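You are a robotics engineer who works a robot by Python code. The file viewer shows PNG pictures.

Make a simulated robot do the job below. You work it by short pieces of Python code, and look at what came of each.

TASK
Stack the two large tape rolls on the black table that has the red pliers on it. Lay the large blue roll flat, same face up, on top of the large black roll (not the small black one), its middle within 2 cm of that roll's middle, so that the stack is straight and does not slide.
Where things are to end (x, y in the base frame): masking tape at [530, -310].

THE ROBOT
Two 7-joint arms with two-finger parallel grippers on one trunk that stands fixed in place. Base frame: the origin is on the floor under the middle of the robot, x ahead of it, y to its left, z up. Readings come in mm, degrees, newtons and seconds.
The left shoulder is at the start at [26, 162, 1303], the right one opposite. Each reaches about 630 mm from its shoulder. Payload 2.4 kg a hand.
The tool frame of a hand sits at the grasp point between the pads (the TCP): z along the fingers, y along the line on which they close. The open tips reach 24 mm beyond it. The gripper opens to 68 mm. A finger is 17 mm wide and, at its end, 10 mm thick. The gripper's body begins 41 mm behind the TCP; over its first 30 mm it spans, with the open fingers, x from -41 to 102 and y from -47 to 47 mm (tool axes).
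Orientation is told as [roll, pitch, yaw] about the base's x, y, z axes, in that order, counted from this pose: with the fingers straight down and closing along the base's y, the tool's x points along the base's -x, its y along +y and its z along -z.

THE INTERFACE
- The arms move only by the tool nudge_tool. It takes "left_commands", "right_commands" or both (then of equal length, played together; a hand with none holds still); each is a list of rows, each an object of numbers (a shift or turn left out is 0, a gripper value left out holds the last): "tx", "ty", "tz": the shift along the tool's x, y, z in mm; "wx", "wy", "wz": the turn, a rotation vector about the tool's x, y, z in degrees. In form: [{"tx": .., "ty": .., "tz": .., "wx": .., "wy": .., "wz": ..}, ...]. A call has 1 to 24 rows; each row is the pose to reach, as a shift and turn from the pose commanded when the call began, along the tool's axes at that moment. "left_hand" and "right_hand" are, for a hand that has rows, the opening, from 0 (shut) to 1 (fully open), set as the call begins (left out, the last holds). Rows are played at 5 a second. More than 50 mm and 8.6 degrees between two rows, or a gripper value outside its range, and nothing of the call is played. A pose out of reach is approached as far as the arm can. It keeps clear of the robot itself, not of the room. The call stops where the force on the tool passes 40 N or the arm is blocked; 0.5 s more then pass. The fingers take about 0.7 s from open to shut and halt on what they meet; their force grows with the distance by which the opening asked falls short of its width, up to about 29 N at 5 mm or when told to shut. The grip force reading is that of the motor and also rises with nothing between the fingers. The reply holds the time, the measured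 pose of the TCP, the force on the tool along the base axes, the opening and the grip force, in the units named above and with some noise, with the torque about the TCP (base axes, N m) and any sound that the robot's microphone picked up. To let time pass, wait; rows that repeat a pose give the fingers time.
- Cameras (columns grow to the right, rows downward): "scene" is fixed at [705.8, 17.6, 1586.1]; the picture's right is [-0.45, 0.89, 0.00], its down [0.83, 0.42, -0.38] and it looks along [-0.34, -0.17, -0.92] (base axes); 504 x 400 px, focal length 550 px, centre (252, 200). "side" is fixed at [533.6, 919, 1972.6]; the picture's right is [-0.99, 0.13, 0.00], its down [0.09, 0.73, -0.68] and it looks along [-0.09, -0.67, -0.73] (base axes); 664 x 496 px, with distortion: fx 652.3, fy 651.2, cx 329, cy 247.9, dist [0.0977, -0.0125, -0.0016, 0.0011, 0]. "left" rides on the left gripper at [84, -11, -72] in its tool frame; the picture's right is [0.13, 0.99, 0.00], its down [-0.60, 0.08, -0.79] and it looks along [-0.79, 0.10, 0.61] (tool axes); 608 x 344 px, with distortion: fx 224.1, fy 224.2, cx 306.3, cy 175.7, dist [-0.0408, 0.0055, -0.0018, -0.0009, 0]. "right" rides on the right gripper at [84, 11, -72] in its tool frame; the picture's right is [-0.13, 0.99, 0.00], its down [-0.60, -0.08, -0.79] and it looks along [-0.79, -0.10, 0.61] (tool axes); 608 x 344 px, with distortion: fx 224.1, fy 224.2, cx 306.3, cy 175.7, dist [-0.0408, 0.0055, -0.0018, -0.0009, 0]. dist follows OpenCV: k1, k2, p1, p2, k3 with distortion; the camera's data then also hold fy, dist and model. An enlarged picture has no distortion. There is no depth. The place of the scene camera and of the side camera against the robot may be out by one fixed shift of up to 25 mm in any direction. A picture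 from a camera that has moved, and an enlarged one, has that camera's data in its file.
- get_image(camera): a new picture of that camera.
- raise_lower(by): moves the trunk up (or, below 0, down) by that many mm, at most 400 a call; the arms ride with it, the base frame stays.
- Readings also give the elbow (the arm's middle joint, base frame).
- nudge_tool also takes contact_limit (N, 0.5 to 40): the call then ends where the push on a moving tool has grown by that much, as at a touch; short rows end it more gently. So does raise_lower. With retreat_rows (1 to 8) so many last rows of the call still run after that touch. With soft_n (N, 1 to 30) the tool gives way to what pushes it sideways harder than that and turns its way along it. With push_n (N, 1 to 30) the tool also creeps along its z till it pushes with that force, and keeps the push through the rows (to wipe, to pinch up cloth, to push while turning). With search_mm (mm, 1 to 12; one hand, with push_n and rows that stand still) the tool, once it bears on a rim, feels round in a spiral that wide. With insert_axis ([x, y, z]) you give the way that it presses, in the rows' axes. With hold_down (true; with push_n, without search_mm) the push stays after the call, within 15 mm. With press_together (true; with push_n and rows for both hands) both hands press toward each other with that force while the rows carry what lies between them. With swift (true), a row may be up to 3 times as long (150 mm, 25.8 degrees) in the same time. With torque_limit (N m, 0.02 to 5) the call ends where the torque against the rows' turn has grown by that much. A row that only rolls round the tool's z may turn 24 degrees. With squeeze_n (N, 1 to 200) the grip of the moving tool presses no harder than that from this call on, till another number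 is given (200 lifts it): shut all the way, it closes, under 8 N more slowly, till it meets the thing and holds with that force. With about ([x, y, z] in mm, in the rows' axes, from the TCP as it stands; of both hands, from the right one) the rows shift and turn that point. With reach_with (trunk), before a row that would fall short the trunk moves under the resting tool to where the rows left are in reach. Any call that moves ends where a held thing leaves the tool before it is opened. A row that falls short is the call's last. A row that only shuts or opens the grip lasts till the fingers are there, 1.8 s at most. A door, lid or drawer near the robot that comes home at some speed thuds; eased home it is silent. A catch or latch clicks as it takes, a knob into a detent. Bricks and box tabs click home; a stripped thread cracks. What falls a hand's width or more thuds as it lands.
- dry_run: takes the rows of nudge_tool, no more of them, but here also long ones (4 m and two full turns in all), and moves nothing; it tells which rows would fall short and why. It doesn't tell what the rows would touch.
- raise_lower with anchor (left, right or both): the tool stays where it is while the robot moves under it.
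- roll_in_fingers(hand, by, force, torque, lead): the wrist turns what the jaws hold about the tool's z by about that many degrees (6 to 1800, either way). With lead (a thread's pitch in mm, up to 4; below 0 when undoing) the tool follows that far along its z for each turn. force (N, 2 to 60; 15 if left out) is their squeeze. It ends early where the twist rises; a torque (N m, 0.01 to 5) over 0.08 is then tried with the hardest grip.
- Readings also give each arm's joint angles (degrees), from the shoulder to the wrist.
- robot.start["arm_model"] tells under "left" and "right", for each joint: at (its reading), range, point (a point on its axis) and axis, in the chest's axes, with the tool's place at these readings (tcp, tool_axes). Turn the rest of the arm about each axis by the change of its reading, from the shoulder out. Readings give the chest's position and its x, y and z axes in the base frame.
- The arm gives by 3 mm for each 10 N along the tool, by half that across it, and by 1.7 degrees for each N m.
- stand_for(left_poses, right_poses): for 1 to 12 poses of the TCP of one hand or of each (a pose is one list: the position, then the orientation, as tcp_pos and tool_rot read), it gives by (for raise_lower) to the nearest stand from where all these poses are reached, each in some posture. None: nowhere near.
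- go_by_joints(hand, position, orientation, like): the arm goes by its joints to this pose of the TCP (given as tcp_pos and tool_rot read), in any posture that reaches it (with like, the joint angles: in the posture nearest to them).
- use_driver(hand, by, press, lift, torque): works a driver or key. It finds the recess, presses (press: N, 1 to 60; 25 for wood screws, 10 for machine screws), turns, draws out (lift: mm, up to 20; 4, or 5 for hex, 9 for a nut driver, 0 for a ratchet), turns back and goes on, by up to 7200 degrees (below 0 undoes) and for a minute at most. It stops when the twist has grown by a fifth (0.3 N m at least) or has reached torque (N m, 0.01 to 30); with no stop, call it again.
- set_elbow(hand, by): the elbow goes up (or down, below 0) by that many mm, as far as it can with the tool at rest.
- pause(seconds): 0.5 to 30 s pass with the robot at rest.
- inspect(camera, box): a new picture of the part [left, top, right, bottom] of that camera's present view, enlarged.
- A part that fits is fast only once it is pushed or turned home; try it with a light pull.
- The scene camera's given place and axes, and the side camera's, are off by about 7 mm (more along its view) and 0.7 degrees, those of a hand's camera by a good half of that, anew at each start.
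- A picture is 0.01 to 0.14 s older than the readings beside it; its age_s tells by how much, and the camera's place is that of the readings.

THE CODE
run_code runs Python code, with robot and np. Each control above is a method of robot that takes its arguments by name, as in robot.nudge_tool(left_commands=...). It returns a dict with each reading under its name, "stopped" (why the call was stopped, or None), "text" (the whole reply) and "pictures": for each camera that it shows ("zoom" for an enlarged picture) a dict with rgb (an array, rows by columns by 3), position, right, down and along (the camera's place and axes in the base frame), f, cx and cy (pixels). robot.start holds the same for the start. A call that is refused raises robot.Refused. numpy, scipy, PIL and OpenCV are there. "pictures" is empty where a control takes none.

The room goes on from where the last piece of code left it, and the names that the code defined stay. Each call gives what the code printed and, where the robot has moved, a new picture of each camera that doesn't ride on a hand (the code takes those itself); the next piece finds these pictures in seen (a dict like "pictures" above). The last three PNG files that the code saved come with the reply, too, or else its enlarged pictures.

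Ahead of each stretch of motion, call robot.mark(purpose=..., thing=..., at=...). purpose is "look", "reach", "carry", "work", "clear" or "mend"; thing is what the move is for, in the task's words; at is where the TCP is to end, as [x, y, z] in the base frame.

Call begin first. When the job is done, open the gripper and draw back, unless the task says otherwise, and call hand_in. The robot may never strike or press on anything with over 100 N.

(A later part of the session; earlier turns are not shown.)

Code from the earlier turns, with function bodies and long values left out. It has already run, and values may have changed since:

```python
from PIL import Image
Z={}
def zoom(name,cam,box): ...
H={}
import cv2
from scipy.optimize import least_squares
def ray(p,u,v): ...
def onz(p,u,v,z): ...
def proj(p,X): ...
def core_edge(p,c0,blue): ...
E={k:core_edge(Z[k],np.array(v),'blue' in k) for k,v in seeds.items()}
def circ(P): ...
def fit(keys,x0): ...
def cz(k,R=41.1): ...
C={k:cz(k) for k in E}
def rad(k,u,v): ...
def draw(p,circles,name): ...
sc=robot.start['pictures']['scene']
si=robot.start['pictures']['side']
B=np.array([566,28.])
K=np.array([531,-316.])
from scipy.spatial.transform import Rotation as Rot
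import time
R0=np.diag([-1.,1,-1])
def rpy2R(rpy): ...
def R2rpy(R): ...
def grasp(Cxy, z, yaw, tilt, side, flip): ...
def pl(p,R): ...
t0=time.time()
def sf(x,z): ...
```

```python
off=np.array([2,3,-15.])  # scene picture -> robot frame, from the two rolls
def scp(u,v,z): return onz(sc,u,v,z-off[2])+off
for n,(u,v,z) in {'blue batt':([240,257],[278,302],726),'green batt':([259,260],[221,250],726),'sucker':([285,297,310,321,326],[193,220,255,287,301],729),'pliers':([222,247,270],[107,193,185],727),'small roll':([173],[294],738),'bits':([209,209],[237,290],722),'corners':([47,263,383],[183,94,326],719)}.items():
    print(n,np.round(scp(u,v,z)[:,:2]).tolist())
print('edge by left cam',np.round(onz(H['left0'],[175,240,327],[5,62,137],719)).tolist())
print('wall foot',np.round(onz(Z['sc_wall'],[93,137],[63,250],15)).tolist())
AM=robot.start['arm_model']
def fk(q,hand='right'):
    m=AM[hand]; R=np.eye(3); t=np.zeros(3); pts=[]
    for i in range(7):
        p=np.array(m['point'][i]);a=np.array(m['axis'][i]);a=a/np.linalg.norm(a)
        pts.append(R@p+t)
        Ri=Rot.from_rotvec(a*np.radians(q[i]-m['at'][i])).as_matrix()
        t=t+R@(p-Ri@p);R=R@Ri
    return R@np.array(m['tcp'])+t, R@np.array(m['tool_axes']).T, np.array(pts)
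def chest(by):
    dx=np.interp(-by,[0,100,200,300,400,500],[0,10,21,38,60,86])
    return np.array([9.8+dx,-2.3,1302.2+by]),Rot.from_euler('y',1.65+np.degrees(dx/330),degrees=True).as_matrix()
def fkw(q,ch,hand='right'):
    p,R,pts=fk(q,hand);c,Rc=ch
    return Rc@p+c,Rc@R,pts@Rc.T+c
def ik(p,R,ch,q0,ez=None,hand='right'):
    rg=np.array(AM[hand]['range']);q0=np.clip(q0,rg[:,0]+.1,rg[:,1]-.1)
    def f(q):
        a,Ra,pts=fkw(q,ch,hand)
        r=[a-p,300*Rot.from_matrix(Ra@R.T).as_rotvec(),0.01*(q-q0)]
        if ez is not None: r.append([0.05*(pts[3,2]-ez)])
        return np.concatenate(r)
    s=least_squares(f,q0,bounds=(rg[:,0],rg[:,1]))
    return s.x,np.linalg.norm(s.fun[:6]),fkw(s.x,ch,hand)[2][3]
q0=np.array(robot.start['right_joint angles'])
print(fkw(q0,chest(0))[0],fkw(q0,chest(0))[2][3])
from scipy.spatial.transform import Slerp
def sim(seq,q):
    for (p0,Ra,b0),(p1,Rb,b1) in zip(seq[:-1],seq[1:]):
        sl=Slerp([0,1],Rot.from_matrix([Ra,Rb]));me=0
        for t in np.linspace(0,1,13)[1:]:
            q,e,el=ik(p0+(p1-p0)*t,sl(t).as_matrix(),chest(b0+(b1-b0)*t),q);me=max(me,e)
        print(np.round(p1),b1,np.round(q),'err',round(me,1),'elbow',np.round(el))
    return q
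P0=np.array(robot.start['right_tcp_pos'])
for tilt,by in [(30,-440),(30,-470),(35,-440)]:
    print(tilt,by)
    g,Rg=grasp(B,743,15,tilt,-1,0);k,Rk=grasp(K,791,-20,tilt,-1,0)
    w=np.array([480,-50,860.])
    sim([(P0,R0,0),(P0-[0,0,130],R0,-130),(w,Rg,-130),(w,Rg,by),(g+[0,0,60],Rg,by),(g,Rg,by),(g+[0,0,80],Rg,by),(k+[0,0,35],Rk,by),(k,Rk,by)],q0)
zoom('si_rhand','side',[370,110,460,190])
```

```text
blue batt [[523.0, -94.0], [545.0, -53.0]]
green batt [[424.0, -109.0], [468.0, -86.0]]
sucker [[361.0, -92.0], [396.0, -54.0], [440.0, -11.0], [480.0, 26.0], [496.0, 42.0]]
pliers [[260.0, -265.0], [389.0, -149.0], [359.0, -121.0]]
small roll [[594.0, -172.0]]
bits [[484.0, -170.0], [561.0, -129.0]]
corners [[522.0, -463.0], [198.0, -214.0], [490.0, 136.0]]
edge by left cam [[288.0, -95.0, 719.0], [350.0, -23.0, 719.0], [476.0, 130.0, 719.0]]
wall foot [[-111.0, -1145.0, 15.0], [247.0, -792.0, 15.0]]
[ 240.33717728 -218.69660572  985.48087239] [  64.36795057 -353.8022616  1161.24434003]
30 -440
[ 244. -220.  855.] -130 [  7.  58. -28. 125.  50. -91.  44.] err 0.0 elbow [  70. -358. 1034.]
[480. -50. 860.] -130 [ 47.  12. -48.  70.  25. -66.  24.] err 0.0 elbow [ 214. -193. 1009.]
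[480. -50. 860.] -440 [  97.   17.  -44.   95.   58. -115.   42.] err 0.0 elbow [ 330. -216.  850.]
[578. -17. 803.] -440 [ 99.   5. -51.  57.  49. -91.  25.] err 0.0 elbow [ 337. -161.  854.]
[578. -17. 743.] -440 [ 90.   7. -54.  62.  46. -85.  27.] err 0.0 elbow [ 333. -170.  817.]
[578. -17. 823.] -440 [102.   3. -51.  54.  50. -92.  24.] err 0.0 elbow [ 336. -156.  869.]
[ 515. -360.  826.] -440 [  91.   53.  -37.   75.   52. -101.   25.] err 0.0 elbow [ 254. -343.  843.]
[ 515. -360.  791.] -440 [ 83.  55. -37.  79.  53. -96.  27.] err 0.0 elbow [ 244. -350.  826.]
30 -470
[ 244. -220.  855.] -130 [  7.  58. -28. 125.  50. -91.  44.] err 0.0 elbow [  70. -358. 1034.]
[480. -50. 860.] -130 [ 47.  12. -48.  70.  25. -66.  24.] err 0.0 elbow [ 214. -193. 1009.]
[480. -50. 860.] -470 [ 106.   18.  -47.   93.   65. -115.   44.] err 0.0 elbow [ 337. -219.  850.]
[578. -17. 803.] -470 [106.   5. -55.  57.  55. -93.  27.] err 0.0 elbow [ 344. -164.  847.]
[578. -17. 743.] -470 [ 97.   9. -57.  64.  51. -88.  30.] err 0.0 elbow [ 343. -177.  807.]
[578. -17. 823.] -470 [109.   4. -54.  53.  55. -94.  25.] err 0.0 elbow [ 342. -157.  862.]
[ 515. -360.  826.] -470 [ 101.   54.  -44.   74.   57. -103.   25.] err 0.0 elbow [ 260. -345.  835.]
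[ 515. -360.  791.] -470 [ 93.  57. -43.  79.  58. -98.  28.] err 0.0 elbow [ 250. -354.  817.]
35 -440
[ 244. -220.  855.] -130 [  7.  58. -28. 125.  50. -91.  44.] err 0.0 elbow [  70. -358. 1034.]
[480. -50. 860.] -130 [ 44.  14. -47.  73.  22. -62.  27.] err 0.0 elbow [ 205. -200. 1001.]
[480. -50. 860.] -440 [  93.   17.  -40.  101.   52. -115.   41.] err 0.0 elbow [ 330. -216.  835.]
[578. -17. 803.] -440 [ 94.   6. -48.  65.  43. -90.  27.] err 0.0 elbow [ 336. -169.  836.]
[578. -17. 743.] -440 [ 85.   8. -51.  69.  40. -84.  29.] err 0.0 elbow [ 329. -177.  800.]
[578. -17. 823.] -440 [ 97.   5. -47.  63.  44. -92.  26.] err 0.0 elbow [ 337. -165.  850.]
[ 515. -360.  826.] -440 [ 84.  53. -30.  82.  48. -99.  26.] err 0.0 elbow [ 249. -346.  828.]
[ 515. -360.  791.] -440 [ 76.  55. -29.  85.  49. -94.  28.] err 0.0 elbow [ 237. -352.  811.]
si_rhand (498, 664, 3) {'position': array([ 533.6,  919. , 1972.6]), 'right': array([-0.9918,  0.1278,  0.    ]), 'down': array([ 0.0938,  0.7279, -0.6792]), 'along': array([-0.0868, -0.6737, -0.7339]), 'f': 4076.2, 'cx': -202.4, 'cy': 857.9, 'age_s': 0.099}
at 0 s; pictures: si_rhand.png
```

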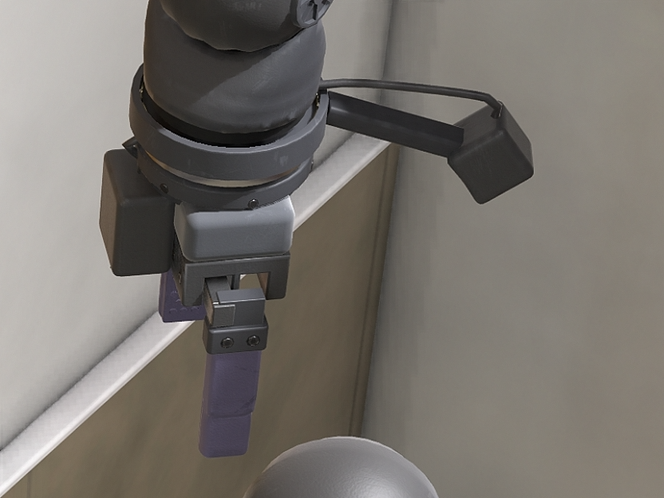

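```python
S={'r':robot.start}
def cur():
    r=S['r'];return np.array(r['right_tcp_pos'],float),rpy2R(r['right_tool_rot'])
def torows(path,start=None):
    p0,Rc=start if start is not None else cur();rows=[]
    for p,R in path:
        t=Rc.T@(p-p0);w=Rot.from_matrix(Rc.T@R).as_rotvec(degrees=True)
        rows.append(dict(zip(['tx','ty','tz','wx','wy','wz'],[float(x) for x in [*t,*w]])))
    return rows
def ease(n): 
    t=np.linspace(0,1,n+1)[1:];return (1-np.cos(np.pi*t))/2
def line(p1,R1,n):
    p0,Ra=cur();sl=Slerp([0,1],Rot.from_matrix([Ra,R1]))
    return [(p0+(p1-p0)*s,sl(min(s,1)).as_matrix()) for s in ease(n)]
def do(r):
    S['r']=r;print(r['text']);return r
TILT=32
g,Rg=grasp(B,743,15,TILT,-1,0)
W=np.array([480,-50,985.])
rows=torows(line(W,Rg,12))
print(robot.dry_run(right_commands=rows)['text'])
k,Rk=grasp(K,791,-20,TILT,-1,0)
sim([(P0,R0,0),(W,Rg,0),(W,Rg,-300),(W-[0,0,155],Rg,-455),(g+[0,0,50],Rg,-455),(g,Rg,-455),(g+[0,0,80],Rg,-455),(k+[0,0,35],Rk,-455),(k,Rk,-455)],q0)
ql=np.array(robot.start['left_joint angles']);PL=np.array(robot.start['left_tcp_pos'])
for b in range(0,-461,-92):
    ql,e,el=ik(PL+[0,0,b],R0,chest(b),ql,hand='left');print(b,np.round(ql),round(e,1),np.round(el))
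```

```text
every row is in reach
[480. -50. 985.] 0 [ 46.  10. -48.  64.  25. -61.  23.] err 0.0 elbow [ 205. -187. 1143.]
[480. -50. 985.] -300 [  84.   10.  -34.   89.   41. -115.   30.] err 0.0 elbow [ 300. -189.  962.]
[480. -50. 830.] -455 [  93.   18.  -42.  101.   54. -115.   43.] err 0.0 elbow [ 332. -219.  816.]
[578. -17. 793.] -455 [ 98.   5. -49.  62.  46. -92.  26.] err 0.0 elbow [ 340. -165.  832.]
[578. -17. 743.] -455 [ 90.   8. -51.  66.  43. -88.  28.] err 0.0 elbow [ 336. -174.  800.]
[578. -17. 823.] -455 [103.   4. -48.  57.  47. -94.  25.] err 0.0 elbow [ 340. -158.  854.]
[ 515. -360.  826.] -455 [  91.   52.  -33.   77.   50. -103.   24.] err 0.0 elbow [ 259. -343.  828.]
[ 515. -360.  791.] -455 [ 83.  55. -32.  82.  51. -98.  27.] err 0.0 elbow [ 248. -349.  809.]
0 [   7.   -4.  -21.  108.   -2. -115.   21.] 0.0 [  72.  137. 1067.]
-92 [   5.   -7.  -19.  111.   -7. -115.   16.] 0.0 [ 68. 124. 974.]
-184 [   4.   -9.  -18.  114.  -10. -115.   13.] 0.0 [ 66. 114. 882.]
-276 [   2.  -11.  -18.  117.  -13. -115.   11.] 0.0 [ 64. 108. 790.]
-368 [   1.  -11.  -19.  122.  -15. -115.   11.] 0.0 [ 64. 107. 697.]
-460 [  -1.  -11.  -21.  126.  -17. -115.   11.] 0.0 [ 64. 109. 606.]
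at 0 s; pictures: scene, side
```

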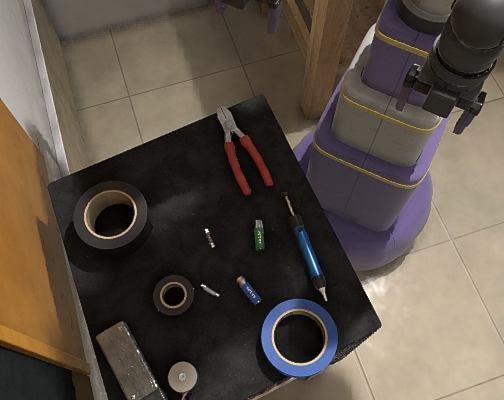

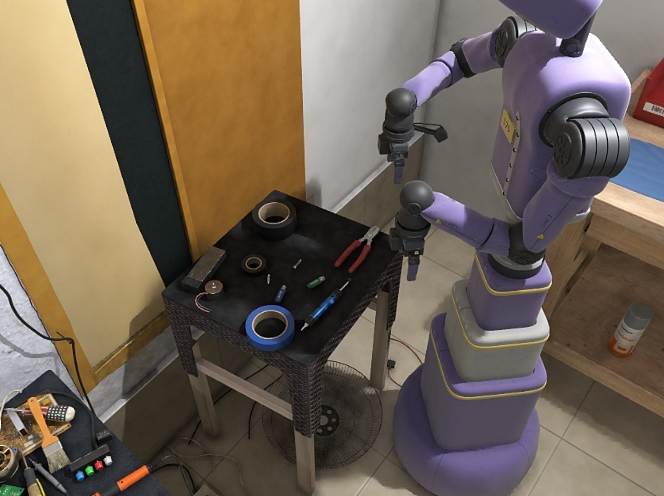

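```python
W=np.array([488,-50,975.]);Rw=rpy2R([0,-36,20])
rows=torows(line(W,Rw,12))
d=robot.dry_run(right_commands=rows)['text'];print(d)
if 'every row' in d:
    robot.mark(purpose='reach',thing='large blue tape roll',at=[float(x) for x in W])
    r=do(robot.nudge_tool(right_commands=rows,right_hand=0.68))
    H['right1']=robot.get_image(camera='right')['pictures']['right']
    Image.fromarray(H['right1']['rgb']).resize((1216,688),Image.LANCZOS).save('h.png')
```

```text
every row is in reach
t: 3.4
left_tcp_pos: [270.5, 62.2, 971.2]
left_tool_rot: [0.1, 0.2, 0.1]
left_wrist_force: [-0.1, -0.7, 0.6]
left_moment: [0.03, -0.01, 0.02]
left_width: 68.0
left_gripper_force: 0.1
left_joint angles: [5.9, -3.4, -21.5, 109.9, -1.8, -115.2, 21.0]
left_elbow: [67.7, 140.2, 1066.1]
right_tcp_pos: [487.3, -48.9, 975.7]
right_tool_rot: [0.0, -35.8, 19.9]
right_wrist_force: [-0.1, 0.0, -0.5]
right_moment: [-0.01, 0.01, 0.05]
right_width: 45.8
right_gripper_force: 0.1
right_joint angles: [43.1, 11.0, -46.4, 63.1, 25.6, -54.3, 16.7]
right_elbow: [197.2, -188.9, 1133.9]
right joints allow a turn about the tool's z of: [180.0, -250.0]
trunk travel left (down, up): [-516.0, 334.0]
chest position: [11.6, -0.5, 1302.7]
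chest axes: [[0.9995, 0.0, -0.03], [0.0, 1.0, 0.0003], [0.03, -0.0003, 0.9995]]
at 3 s; pictures: scene, side, h.png
```

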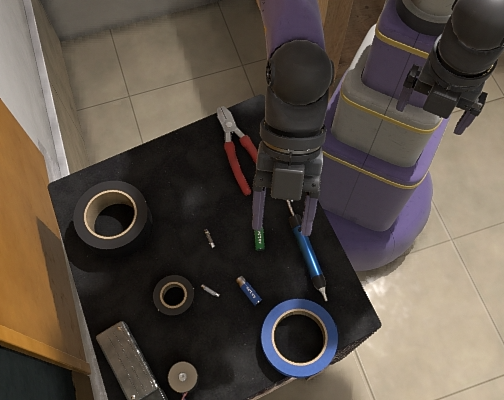

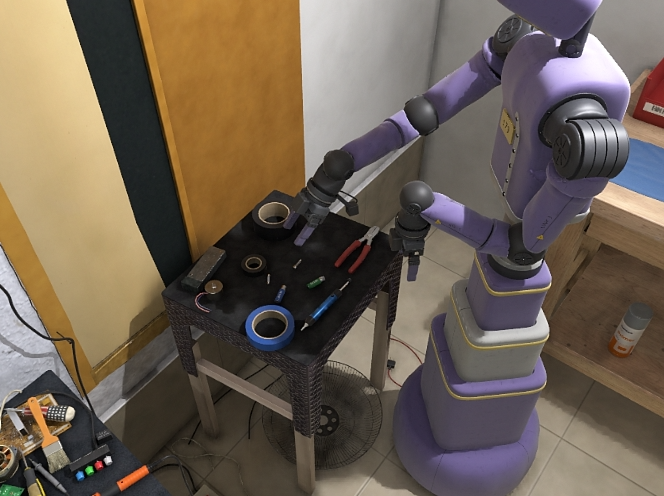

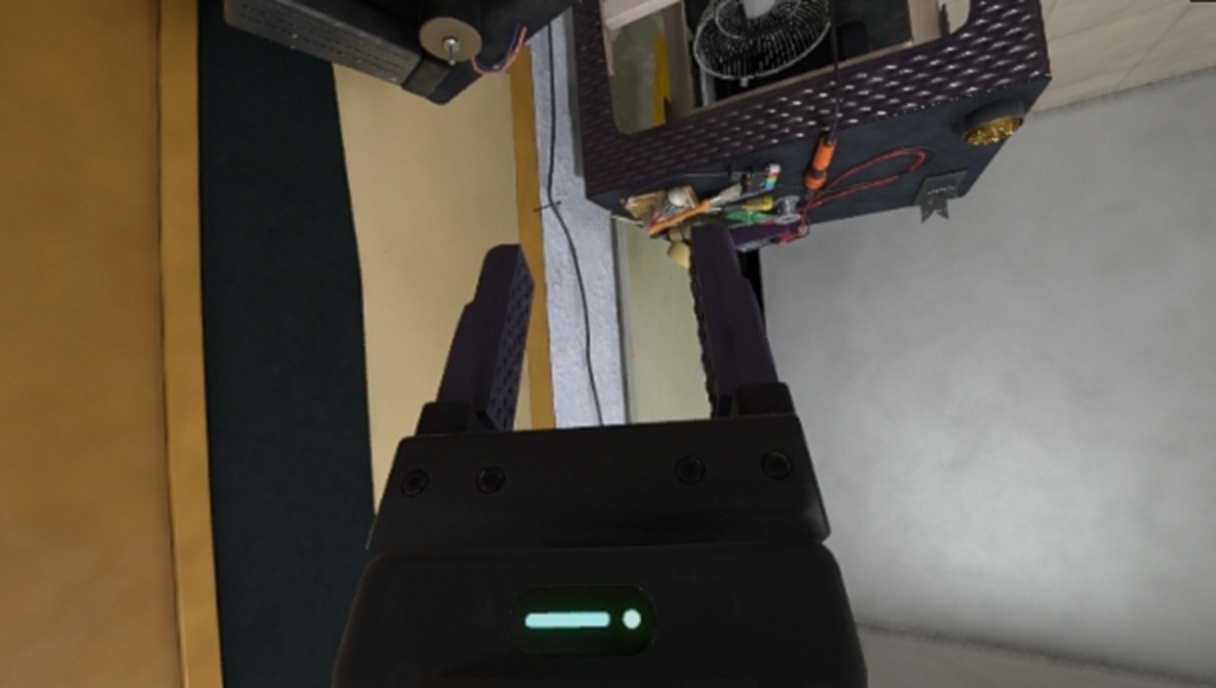

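```python
robot.mark(purpose='reach',thing='large blue tape roll',at=[float(x) for x in W])
r=do(robot.raise_lower(by=-275,anchor='right'))
H['left1']=robot.get_image(camera='left')['pictures']['left']
Image.fromarray(H['left1']['rgb'][::-1,::-1]).resize((1216,688),Image.LANCZOS).save('h.png')
```

```text
t: 7.9
left_tcp_pos: [259.1, 62.5, 670.6]
left_tool_rot: [-0.3, 6.0, 0.0]
left_wrist_force: [-1.1, 0.2, 1.2]
left_moment: [0.03, 0.0, 0.01]
left_width: 68.0
left_gripper_force: 0.1
left_joint angles: [4.9, -5.8, -19.8, 111.9, -5.2, -115.4, 17.8]
left_elbow: [63.5, 128.6, 786.4]
right_tcp_pos: [485.7, -47.8, 977.1]
right_tool_rot: [0.0, -35.8, 19.9]
right_wrist_force: [-0.1, -0.5, -0.2]
right_moment: [0.02, 0.01, -0.03]
right_width: 45.8
right_gripper_force: 0.1
right_joint angles: [77.5, 13.3, -35.0, 93.9, 40.7, -106.5, 25.7]
right_elbow: [284.2, -201.5, 955.2]
trunk travel left (down, up): [-241.0, 609.0]
chest position: [43.4, -0.2, 1028.1]
chest axes: [[0.9873, 0.0001, -0.1589], [0.0, 1.0, 0.0004], [0.1589, -0.0003, 0.9873]]
the left hand was carried 11.0 mm aside
at 8 s; pictures: scene, side, h.png
```

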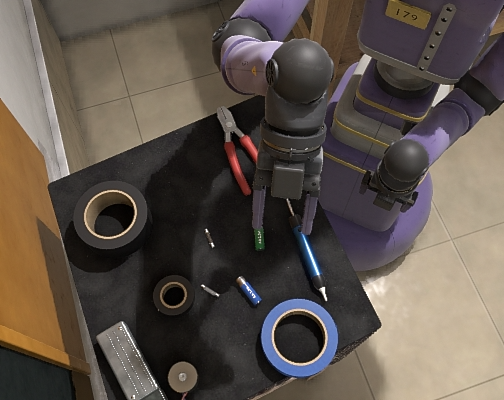

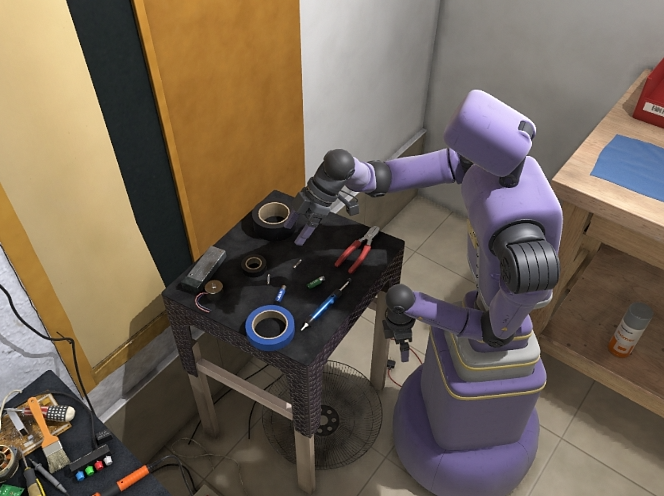

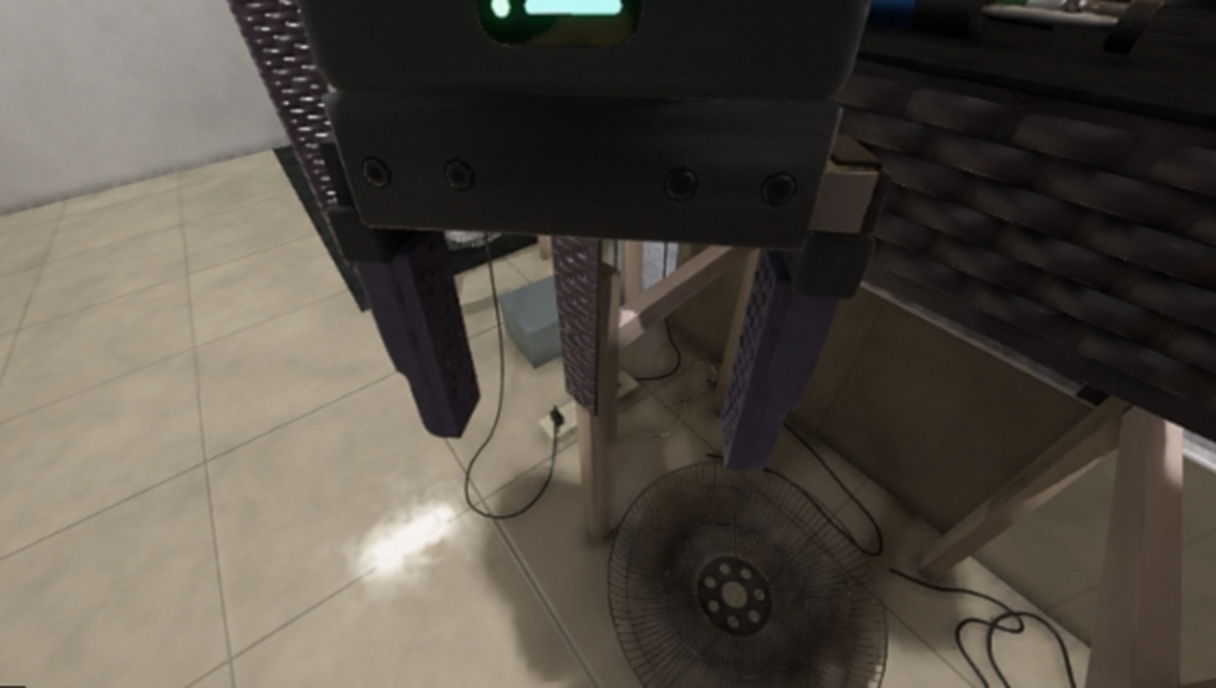

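```python
robot.mark(purpose='reach',thing='large blue tape roll',at=[486.,-48.,827.])
r=do(robot.raise_lower(by=-150))
H['right2']=robot.get_image(camera='right')['pictures']['right']
Image.fromarray(H['right2']['rgb']).resize((1216,688),Image.LANCZOS).save('h.png')
g,Rg=grasp(B,743,20,TILT,-1,0);k,Rk=grasp(K,791,-15,TILT,-1,0)
print(robot.dry_run(right_commands=torows([(g+[-10,-4,40],Rg),(g,Rg),(g+[0,0,75],Rg),(k+[0,0,30],Rk),(k,Rk)]))['text'])
```

```text
t: 8.7
left_tcp_pos: [258.4, 62.9, 667.1]
left_tool_rot: [-0.3, 5.9, 0.0]
left_wrist_force: [-0.3, -0.4, -0.1]
left_moment: [-0.01, -0.04, 0.01]
left_width: 68.0
left_gripper_force: 0.1
left_joint angles: [4.7, -5.7, -19.7, 111.1, -5.2, -114.2, 17.8]
left_elbow: [66.7, 130.9, 785.4]
left hand out of reach, approached as far as the arm can: row 1 (row 1: the arm would meet the robot's body; short by 147.0 mm and 0.0 degrees)
right_tcp_pos: [486.7, -48.0, 971.6]
right_tool_rot: [0.0, -35.9, 19.7]
right_wrist_force: [-0.6, 0.4, 0.6]
right_moment: [-0.01, -0.03, 0.0]
right_width: 45.8
right_gripper_force: 0.1
right_joint angles: [76.8, 13.4, -35.2, 94.2, 40.5, -106.0, 25.8]
right_elbow: [288.3, -203.1, 954.5]
trunk travel left (down, up): [-237.0, 612.0]
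chest position: [43.2, -0.2, 1028.3]
chest axes: [[0.9873, 0.0001, -0.1586], [0.0, 1.0, 0.0004], [0.1586, -0.0004, 0.9873]]
right hand would fall short: row 2, 3 (row 2: the arm is stretched; short by 22.0 mm and 0.0 degrees; another posture of the arm reaches the last pose; with reach_with the robot looks for a place from which the rows are in reach)
at 9 s; pictures: scene, side, h.png
```

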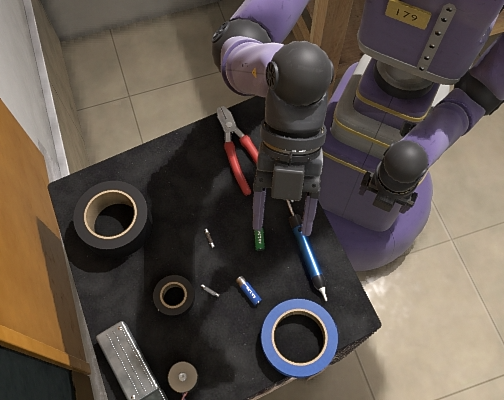

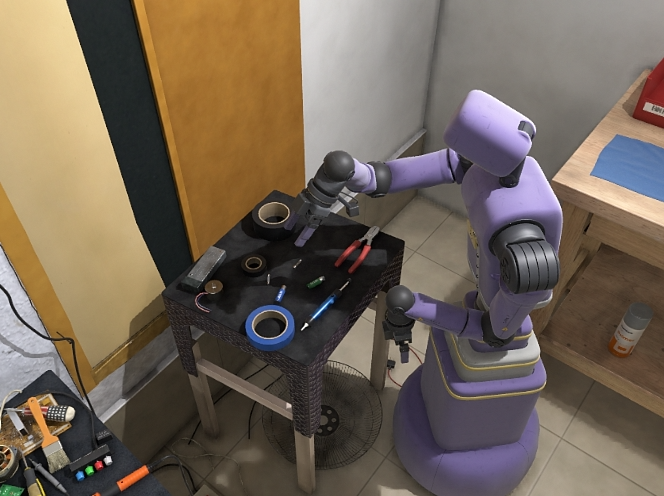

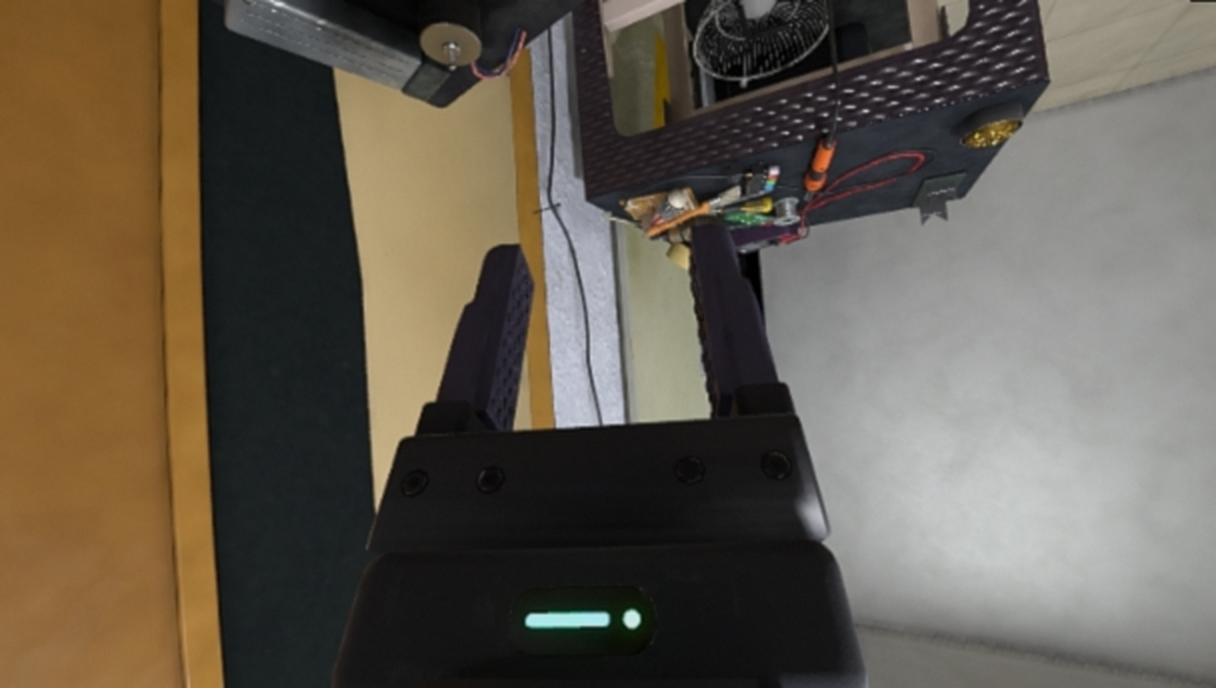

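```python
r=S['r']
pL=np.array(r['left_tcp_pos']);RL=rpy2R(r['left_tool_rot'])
print('bench edge',np.round(onz(si,[553,663],[183,238],850)),np.round(onz(si,[553,663],[183,238],950)))
L1=np.array([265,225,680.])
n=10
lrows=torows([(pL+(L1-pL)*s,RL) for s in ease(n)],(pL,RL))
pre=g-78*Rg[:,2]
rrows=torows(line(pre,Rg,n))
print(pre,robot.dry_run(left_commands=lrows,right_commands=rrows)['text'])
q=np.array(r['right_joint angles'])
for by in (-385,):
    sim([(*cur(),-275),(pre,Rg,-275),(pre,Rg,by),(g,Rg,by),(g+[0,0,75],Rg,by),(k+[0,0,30],Rk,by),(k,Rk,by)],q)
ql=np.array(r['left_joint angles'])
for p_,b in [(pL,-275),((pL+L1)/2,-275),(L1,-275),(L1-[0,0,55],-330),(L1-[0,0,110],-385)]:
    ql,e,el=ik(p_,RL,chest(b),ql,hand='left');print(b,np.round(ql),round(e,1),np.round(el))
```

```text
bench edge [[-193. -262.  850.]
 [-371.  -43.  850.]] [[-129. -157.  950.]
 [-290.   43.  950.]]
[543.2339714  -30.30251207 809.1477515 ] left hand would fall short: row 1, 2, 3, 4, 5, 6, 7, 8, 9, 10 (row 1: the arm would meet the robot's body; short by 4.0 mm and 0.0 degrees; another posture of the arm reaches the last pose; with reach_with the robot looks for a place from which the rows are in reach)
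[543. -30. 809.] -275 [ 65.   7. -44.  63.  32. -74.  15.] err 0.0 elbow [ 272. -172.  913.]
[543. -30. 809.] -385 [ 78.   8. -39.  77.  37. -95.  20.] err 0.0 elbow [ 310. -180.  839.]
[582. -16. 743.] -385 [ 78.   2. -42.  54.  33. -77.  13.] err 0.0 elbow [ 310. -151.  836.]
[582. -16. 818.] -385 [ 87.   0. -40.  53.  36. -86.  13.] err 0.0 elbow [ 320. -148.  876.]
[ 519. -361.  821.] -385 [ 71.  46. -19.  76.  41. -95.  15.] err 0.0 elbow [ 243. -329.  848.]
[ 519. -361.  791.] -385 [ 65.  46. -19.  77.  41. -90.  16.] err 0.0 elbow [ 235. -330.  833.]
-275 [   3.   -5.  -19.  111.   -5. -114.   18.] 0.0 [ 68. 130. 787.]
-275 [   2.  -13.    5.  116.  -14. -115.  -11.] 0.0 [ 65. 109. 790.]
-275 [  11.  -15.   28.  115.  -20. -115.  -35.] 0.0 [ 99. 111. 793.]
-330 [  12.  -17.   29.  117.  -20. -115.  -37.] 0.0 [103. 105. 738.]
-385 [  12.  -18.   30.  120.  -20. -115.  -39.] 0.0 [106. 100. 683.]
at 9 s; pictures: scene, side
```

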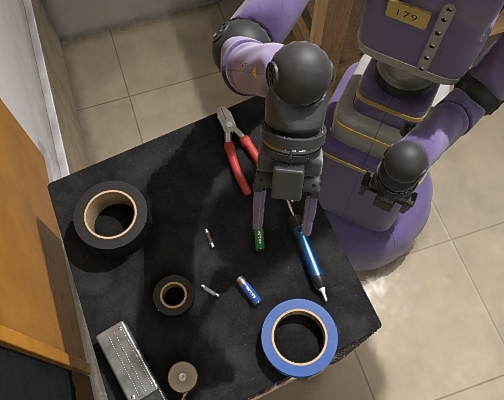

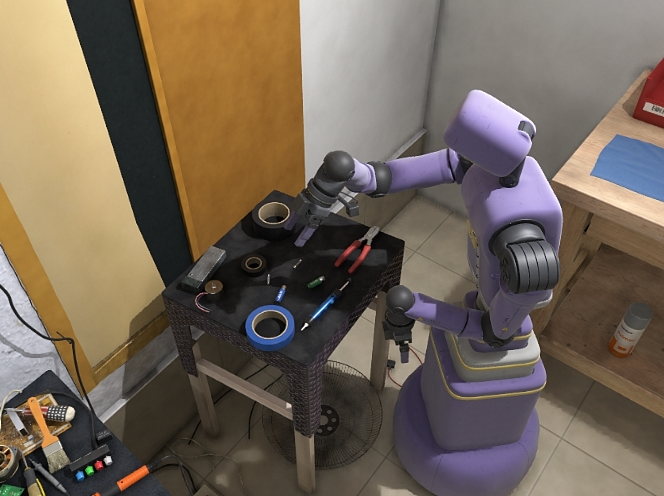

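```python
r=S['r'];ch=(np.array(r['chest position']),np.array(r['chest axes']).T)
ql=np.array(r['left_joint angles'])
a0,Ra0,_=fkw(ql,ch,'left');print(a0,pL)
LP={}
for name,dq in {'abd20':[0,20,0,0,0,0,0],'abd20w':[0,20,0,0,0,15,0],'abd15f':[5,15,10,0,0,10,0],'abd25':[5,25,0,0,10,15,0]}.items():
    path=[]
    for s in ease(10):
        a,Ra,pts=fkw(ql+s*np.array(dq),ch,'left');path.append((a-a0+pL,Ra@Ra0.T@RL))
    LP[name]=path
    print(name,np.round(path[-1][0]),np.round(R2rpy(path[-1][1])),np.round(pts[3]),robot.dry_run(left_commands=torows(path,(pL,RL)))['text'])
print('still',robot.dry_run(left_commands=[{'tx':0}])['text'])
```

```text
[256.84050527  63.90384709 669.10024571] [258.4  62.9 667.1]
abd20 [257. 186. 653.] [20.  6.  1.] [ 66. 214. 791.] every row is in reach
abd20w [298. 172. 650.] [15. -8. -4.] [ 66. 214. 791.] every row is in reach
abd15f [325. 190. 679.] [ 12. -10.   8.] [ 88. 198. 789.] every row is in reach
abd25 [320. 177. 665.] [11. -9. -6.] [ 87. 234. 797.] every row is in reach
still every row is in reach
at 9 s; pictures: scene, side
```

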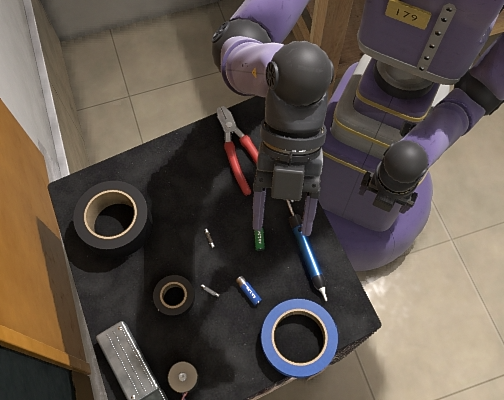

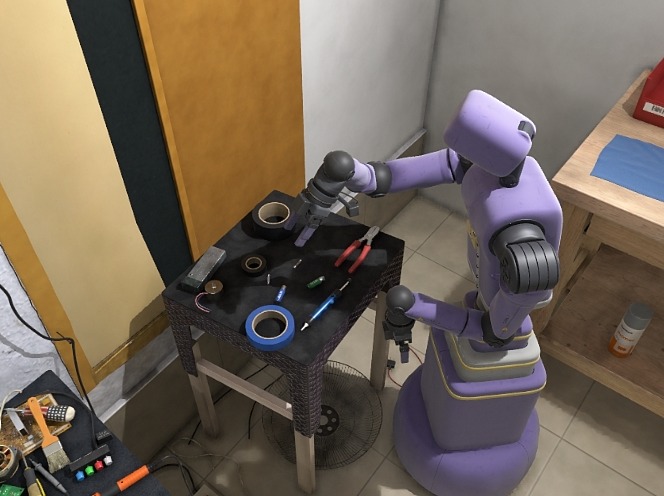

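```python
path=[]
for s in ease(10):
    a,Ra,pts=fkw(ql+s*np.array([0,22,0,0,0,15,0]),ch,'left');path.append((a-a0+pL,Ra@Ra0.T@RL))
lrows=torows(path,(pL,RL))
d=robot.dry_run(left_commands=lrows,right_commands=rrows)['text'];print(d)
if 'every row' in d:
    robot.mark(purpose='reach',thing='large blue tape roll',at=[float(x) for x in pre])
    r=do(robot.nudge_tool(left_commands=lrows,right_commands=rrows))
    if r['stopped'] is None and r['left_elbow'][1]>165:
        r=do(robot.raise_lower(by=-115,anchor='right'))
    H['right3']=robot.get_image(camera='right')['pictures']['right']
    Image.fromarray(H['right3']['rgb']).resize((1216,688),Image.LANCZOS).save('h.png')
    print(robot.dry_run(right_commands=torows([(g,Rg),(g+[0,0,75],Rg),(k+[0,0,30],Rk),(k,Rk)]))['text'])
```

```text
every row is in reach
t: 11.8
left_tcp_pos: [298.6, 184.4, 650.7]
left_tool_rot: [17.4, -7.3, -4.4]
left_wrist_force: [0.9, 0.0, -0.2]
left_moment: [-0.01, 0.0, 0.02]
left_width: 68.0
left_gripper_force: 0.1
left_joint angles: [3.3, 11.2, -15.4, 111.2, -9.5, -99.3, 11.9]
left_elbow: [57.9, 202.4, 786.3]
right_tcp_pos: [543.8, -29.3, 810.5]
right_tool_rot: [-0.2, -32.1, 20.3]
right_wrist_force: [0.3, 0.8, 0.4]
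right_moment: [0.02, -0.01, 0.0]
right_width: 45.8
right_gripper_force: 0.1
right_joint angles: [65.7, 7.0, -42.9, 64.5, 31.5, -75.0, 15.1]
right_elbow: [269.1, -174.6, 908.2]
left joints allow a turn about the tool's z of: [270.0, -60.0]
right joints allow a turn about the tool's z of: [190.0, -200.0]
trunk travel left (down, up): [-237.0, 612.0]
chest position: [44.2, 1.0, 1027.8]
chest axes: [[0.9873, -0.0001, -0.1587], [0.0, 1.0, -0.0004], [0.1587, 0.0004, 0.9873]]
t: 14.1
left_tcp_pos: [298.0, 182.5, 536.2]
left_tool_rot: [17.4, -7.3, -4.4]
left_wrist_force: [0.2, -0.2, -0.4]
left_moment: [0.0, 0.02, -0.02]
left_width: 68.0
left_gripper_force: 0.0
left_joint angles: [2.2, 6.8, -11.5, 118.0, -14.5, -99.3, 6.7]
left_elbow: [52.9, 185.9, 667.2]
right_tcp_pos: [544.1, -30.7, 810.3]
right_tool_rot: [-0.2, -32.1, 20.3]
right_wrist_force: [-0.7, -0.7, -0.3]
right_moment: [0.02, 0.02, 0.0]
right_width: 45.8
right_gripper_force: 0.0
right_joint angles: [82.4, 8.1, -38.0, 78.5, 36.7, -97.4, 20.0]
right_elbow: [310.8, -180.7, 834.0]
trunk travel left (down, up): [-122.0, 727.0]
chest position: [67.1, -0.0, 908.7]
chest axes: [[0.966, -0.0001, -0.2586], [0.0, 1.0, -0.0003], [0.2586, 0.0003, 0.966]]
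every row is in reach
at 14 s; pictures: scene, side, h.png
```

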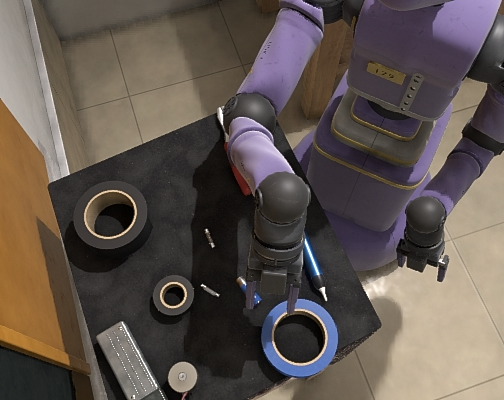

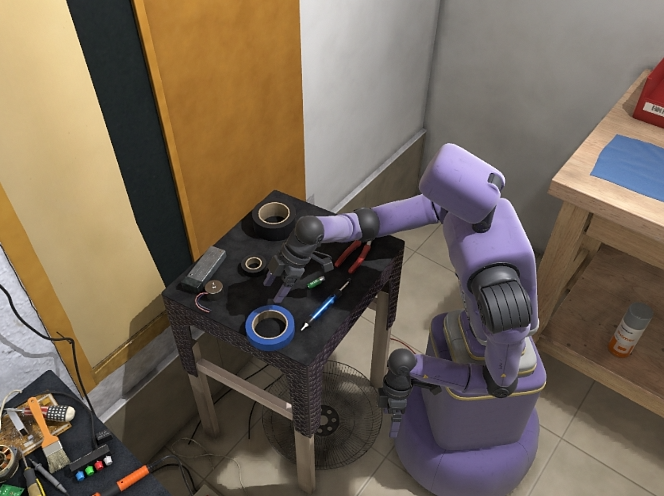

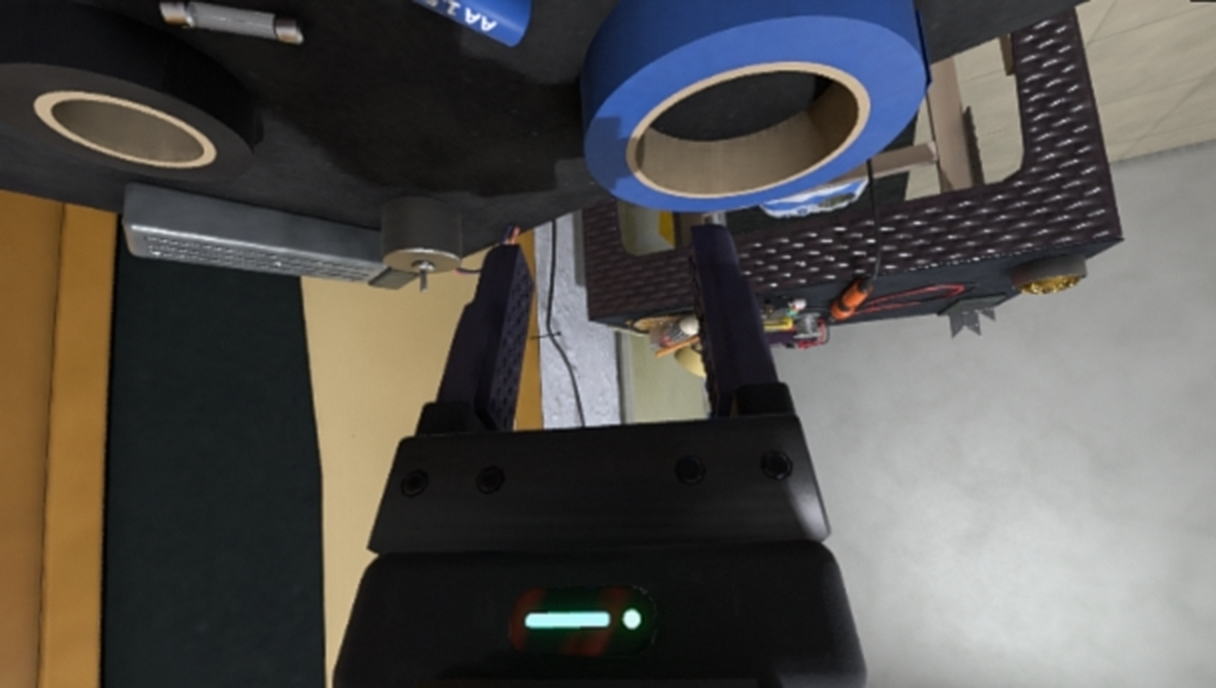

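```python
p=zoom('r_blue2','right',[225,0,475,135])
c0=proj(p,[566,28,743])[0]
E['r_blue2']=core_edge(p,c0,True);C['r_blue2']=cz('r_blue2');print(C['r_blue2'])
for z in (738,741,744,747): print(z,np.round(circ(onz(p,E['r_blue2'][:,0],E['r_blue2'][:,1],z)),2))
def fingers(p,im,shift=np.zeros(3)):
    t,R=cur();w=S['r']['right_width']/2
    for sy in (-1,1):
        for x in (-8.5,8.5):
            for y in (w,w+10):
                q=proj(p,t+R@np.array([x,sy*y,24])+shift)[0];cv2.circle(im,(int(q[0]),int(q[1])),2,(0,255,0),-1)
    return im
cb=C['r_blue2']
Image.fromarray(fingers(p,draw(p,[(cb,56.4),(cb,38.1),(cb-[0,0,24],38.1)],''))).resize((1216,692),Image.LANCZOS).save('r_blue2.png')
p=zoom('sc_f','scene',[225,260,365,385]);Image.fromarray(fingers(p,draw(p,[],''),C['sc_blue']-cb)).save('sc_f.png')
p=zoom('si_f','side',[225,255,345,360]);Image.fromarray(fingers(p,draw(p,[],''),C['si_blue']-cb)).save('si_f.png')
```

```text
r_blue2 (346, 608, 3) {'position': array([436.6, -56.9, 827.7]), 'right': array([-0.2408,  0.9684,  0.0647]), 'down': array([ 0.1098, -0.039 ,  0.9932]), 'along': array([ 0.9643,  0.2463, -0.0969]), 'f': 525.2, 'cx': 194.9, 'cy': 434.5, 'age_s': 0.105}
[570.46375152  29.43683599 742.74205649]
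738 [5.7794e+02 3.4260e+01 4.3390e+01 2.1000e-01]
741 [5.7321e+02 3.1210e+01 4.1940e+01 2.0000e-01]
744 [5.6848e+02 2.8160e+01 4.0490e+01 2.0000e-01]
747 [5.6375e+02 2.5110e+01 3.9040e+01 1.9000e-01]
sc_f (400, 504, 3) {'position': array([ 705.8,   17.6, 1586.1]), 'right': array([-0.4498,  0.8931,  0.    ]), 'down': array([ 0.8255,  0.4158, -0.3817]), 'along': array([-0.3409, -0.1717, -0.9243]), 'f': 1758.4, 'cx': 114.4, 'cy': -192.0, 'age_s': 0.107}
si_f (498, 664, 3) {'position': array([ 533.6,  919. , 1972.6]), 'right': array([-0.9918,  0.1278,  0.    ]), 'down': array([ 0.0938,  0.7279, -0.6792]), 'along': array([-0.0868, -0.6737, -0.7339]), 'f': 3095.6, 'cx': 540.4, 'cy': -33.9, 'age_s': 0.09}
at 14 s; pictures: r_blue2.png, sc_f.png, si_f.png
```

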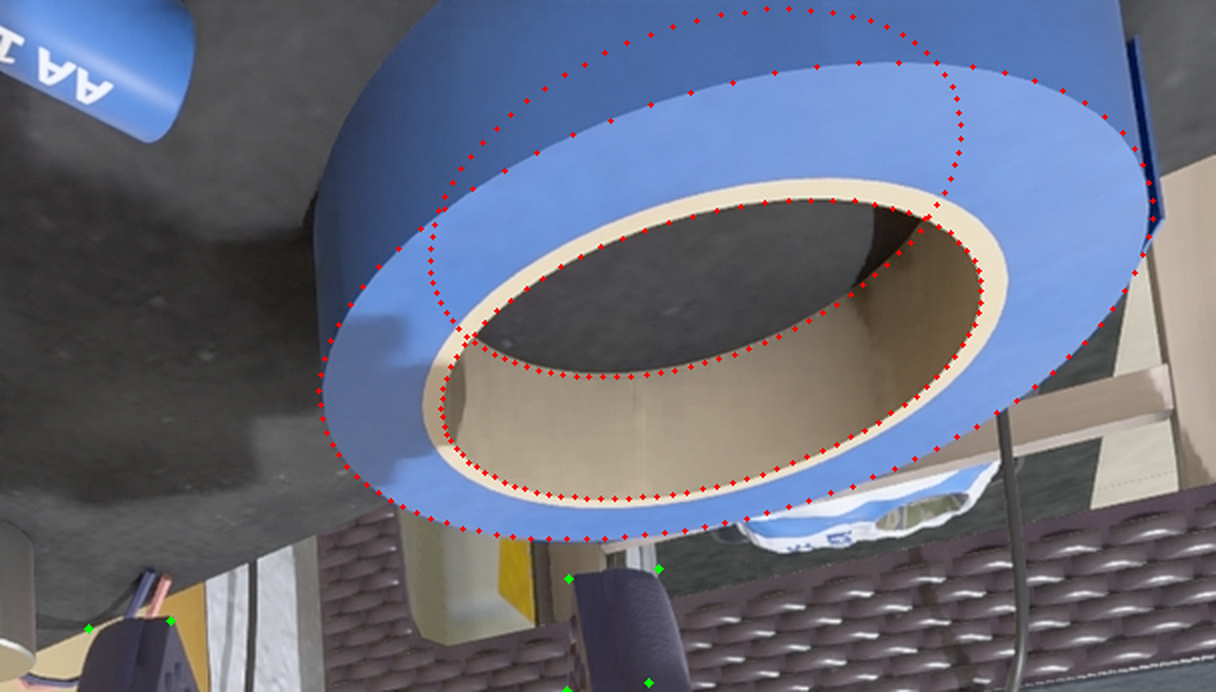

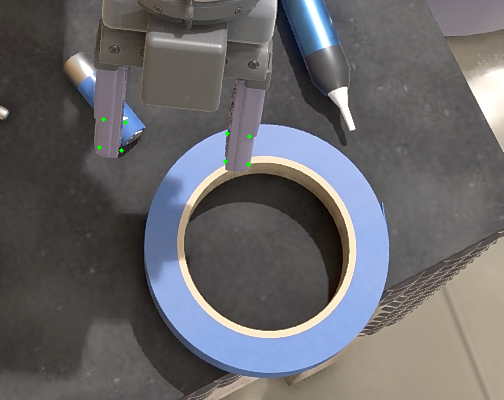

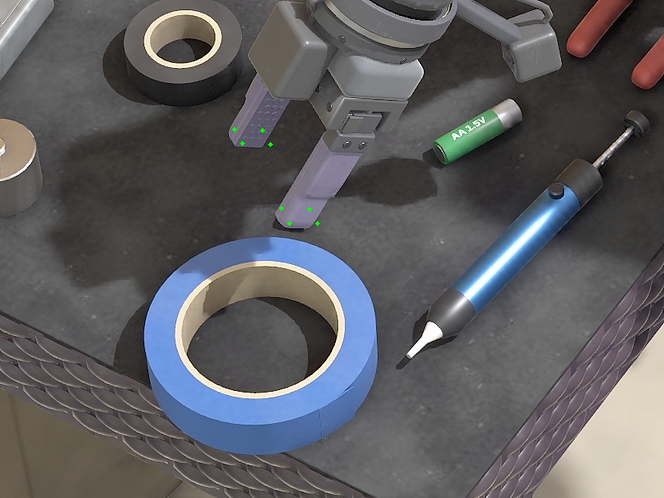

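```python
B=np.array([567.5,28.3])
def hold(Cxy,z,yaw):
    h=np.array([np.cos(np.radians(yaw)),np.sin(np.radians(yaw)),0]);R=rpy2R([0,-TILT,yaw])
    return np.array([*Cxy,z])-6*h-46.1*R[:,1],R
g,Rg=hold(B,748.3,20);print(g)
robot.mark(purpose='reach',thing='large blue tape roll',at=[float(x) for x in g])
r=do(robot.nudge_tool(right_commands=torows(line(g,Rg,7))))
if r['stopped'] is None and np.linalg.norm(r['right_wrist_force'])<3 and np.linalg.norm(cur()[0]-g)<3.5:
    r=do(robot.nudge_tool(right_commands=[{'tx':0}],right_hand=0.0))
H['right4']=robot.get_image(camera='right')['pictures']['right']
Image.fromarray(H['right4']['rgb'][::-1,::-1]).resize((1216,688),Image.LANCZOS).save('h.png')
zoom('sc_g','scene',[225,275,365,400]);zoom('si_g','side',[225,255,345,360])
```

```text
[577.62897288 -17.07195068 748.3       ]
t: 15.9
left_tcp_pos: [297.9, 182.6, 535.7]
left_tool_rot: [17.4, -7.3, -4.4]
left_wrist_force: [-0.1, 0.4, 0.4]
left_moment: [-0.02, 0.01, -0.01]
left_width: 68.0
left_gripper_force: 0.1
left_joint angles: [2.2, 6.8, -11.5, 117.9, -14.5, -99.2, 6.7]
left_elbow: [52.9, 185.9, 667.2]
right_tcp_pos: [577.5, -16.5, 748.3]
right_tool_rot: [0.3, -31.9, 20.1]
right_wrist_force: [-0.5, 0.4, 0.2]
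right_moment: [0.02, -0.02, 0.03]
right_width: 45.8
right_gripper_force: 0.0
right_joint angles: [80.5, 2.9, -40.6, 60.0, 33.2, -81.3, 14.4]
right_elbow: [307.5, -156.6, 825.7]
right joints allow a turn about the tool's z of: [180.0, -200.0]
trunk travel left (down, up): [-122.0, 727.0]
chest position: [67.1, 0.1, 908.8]
chest axes: [[0.966, -0.0001, -0.2585], [0.0, 1.0, -0.0004], [0.2585, 0.0004, 0.966]]
t: 16.6
left_tcp_pos: [298.3, 182.7, 536.6]
left_tool_rot: [17.4, -7.3, -4.4]
left_wrist_force: [-0.2, 0.5, 0.2]
left_mean force: [-0.21, 0.07, 0.1]
left_moment: [0.03, 0.0, -0.01]
left_width: 68.0
left_gripper_force: 0.1
left_joint angles: [2.2, 6.8, -11.5, 117.8, -14.5, -99.2, 6.7]
left_elbow: [52.9, 185.9, 667.2]
right_tcp_pos: [577.3, -16.9, 748.6]
right_tool_rot: [0.3, -31.8, 20.1]
right_wrist_force: [-0.7, 0.0, 0.9]
right_mean force: [-0.23, -0.03, -0.23]
right_moment: [-0.03, -0.03, 0.0]
right_width: 19.2
right_gripper_force: 28.8
right_joint angles: [80.5, 3.0, -40.5, 60.0, 33.3, -81.5, 14.3]
right_elbow: [309.2, -157.0, 828.8]
right joints allow a turn about the tool's z of: [180.0, -200.0]
trunk travel left (down, up): [-122.0, 727.0]
chest position: [67.1, 0.2, 908.8]
chest axes: [[0.966, -0.0001, -0.2585], [0.0, 1.0, -0.0005], [0.2585, 0.0005, 0.966]]
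sc_g (400, 504, 3) {'position': array([ 705.8,   17.6, 1586.1]), 'right': array([-0.4498,  0.8931,  0.    ]), 'down': array([ 0.8255,  0.4158, -0.3817]), 'along': array([-0.3409, -0.1717, -0.9243]), 'f': 1758.4, 'cx': 114.4, 'cy': -240.0, 'age_s': 0.09}
si_g (498, 664, 3) {'position': array([ 533.6,  919. , 1972.6]), 'right': array([-0.9918,  0.1278,  0.    ]), 'down': array([ 0.0938,  0.7279, -0.6792]), 'along': array([-0.0868, -0.6737, -0.7339]), 'f': 3095.6, 'cx': 540.4, 'cy': -33.9, 'age_s': 0.106}
at 17 s; pictures: scene, side, h.png, sc_g.png, si_g.png
```

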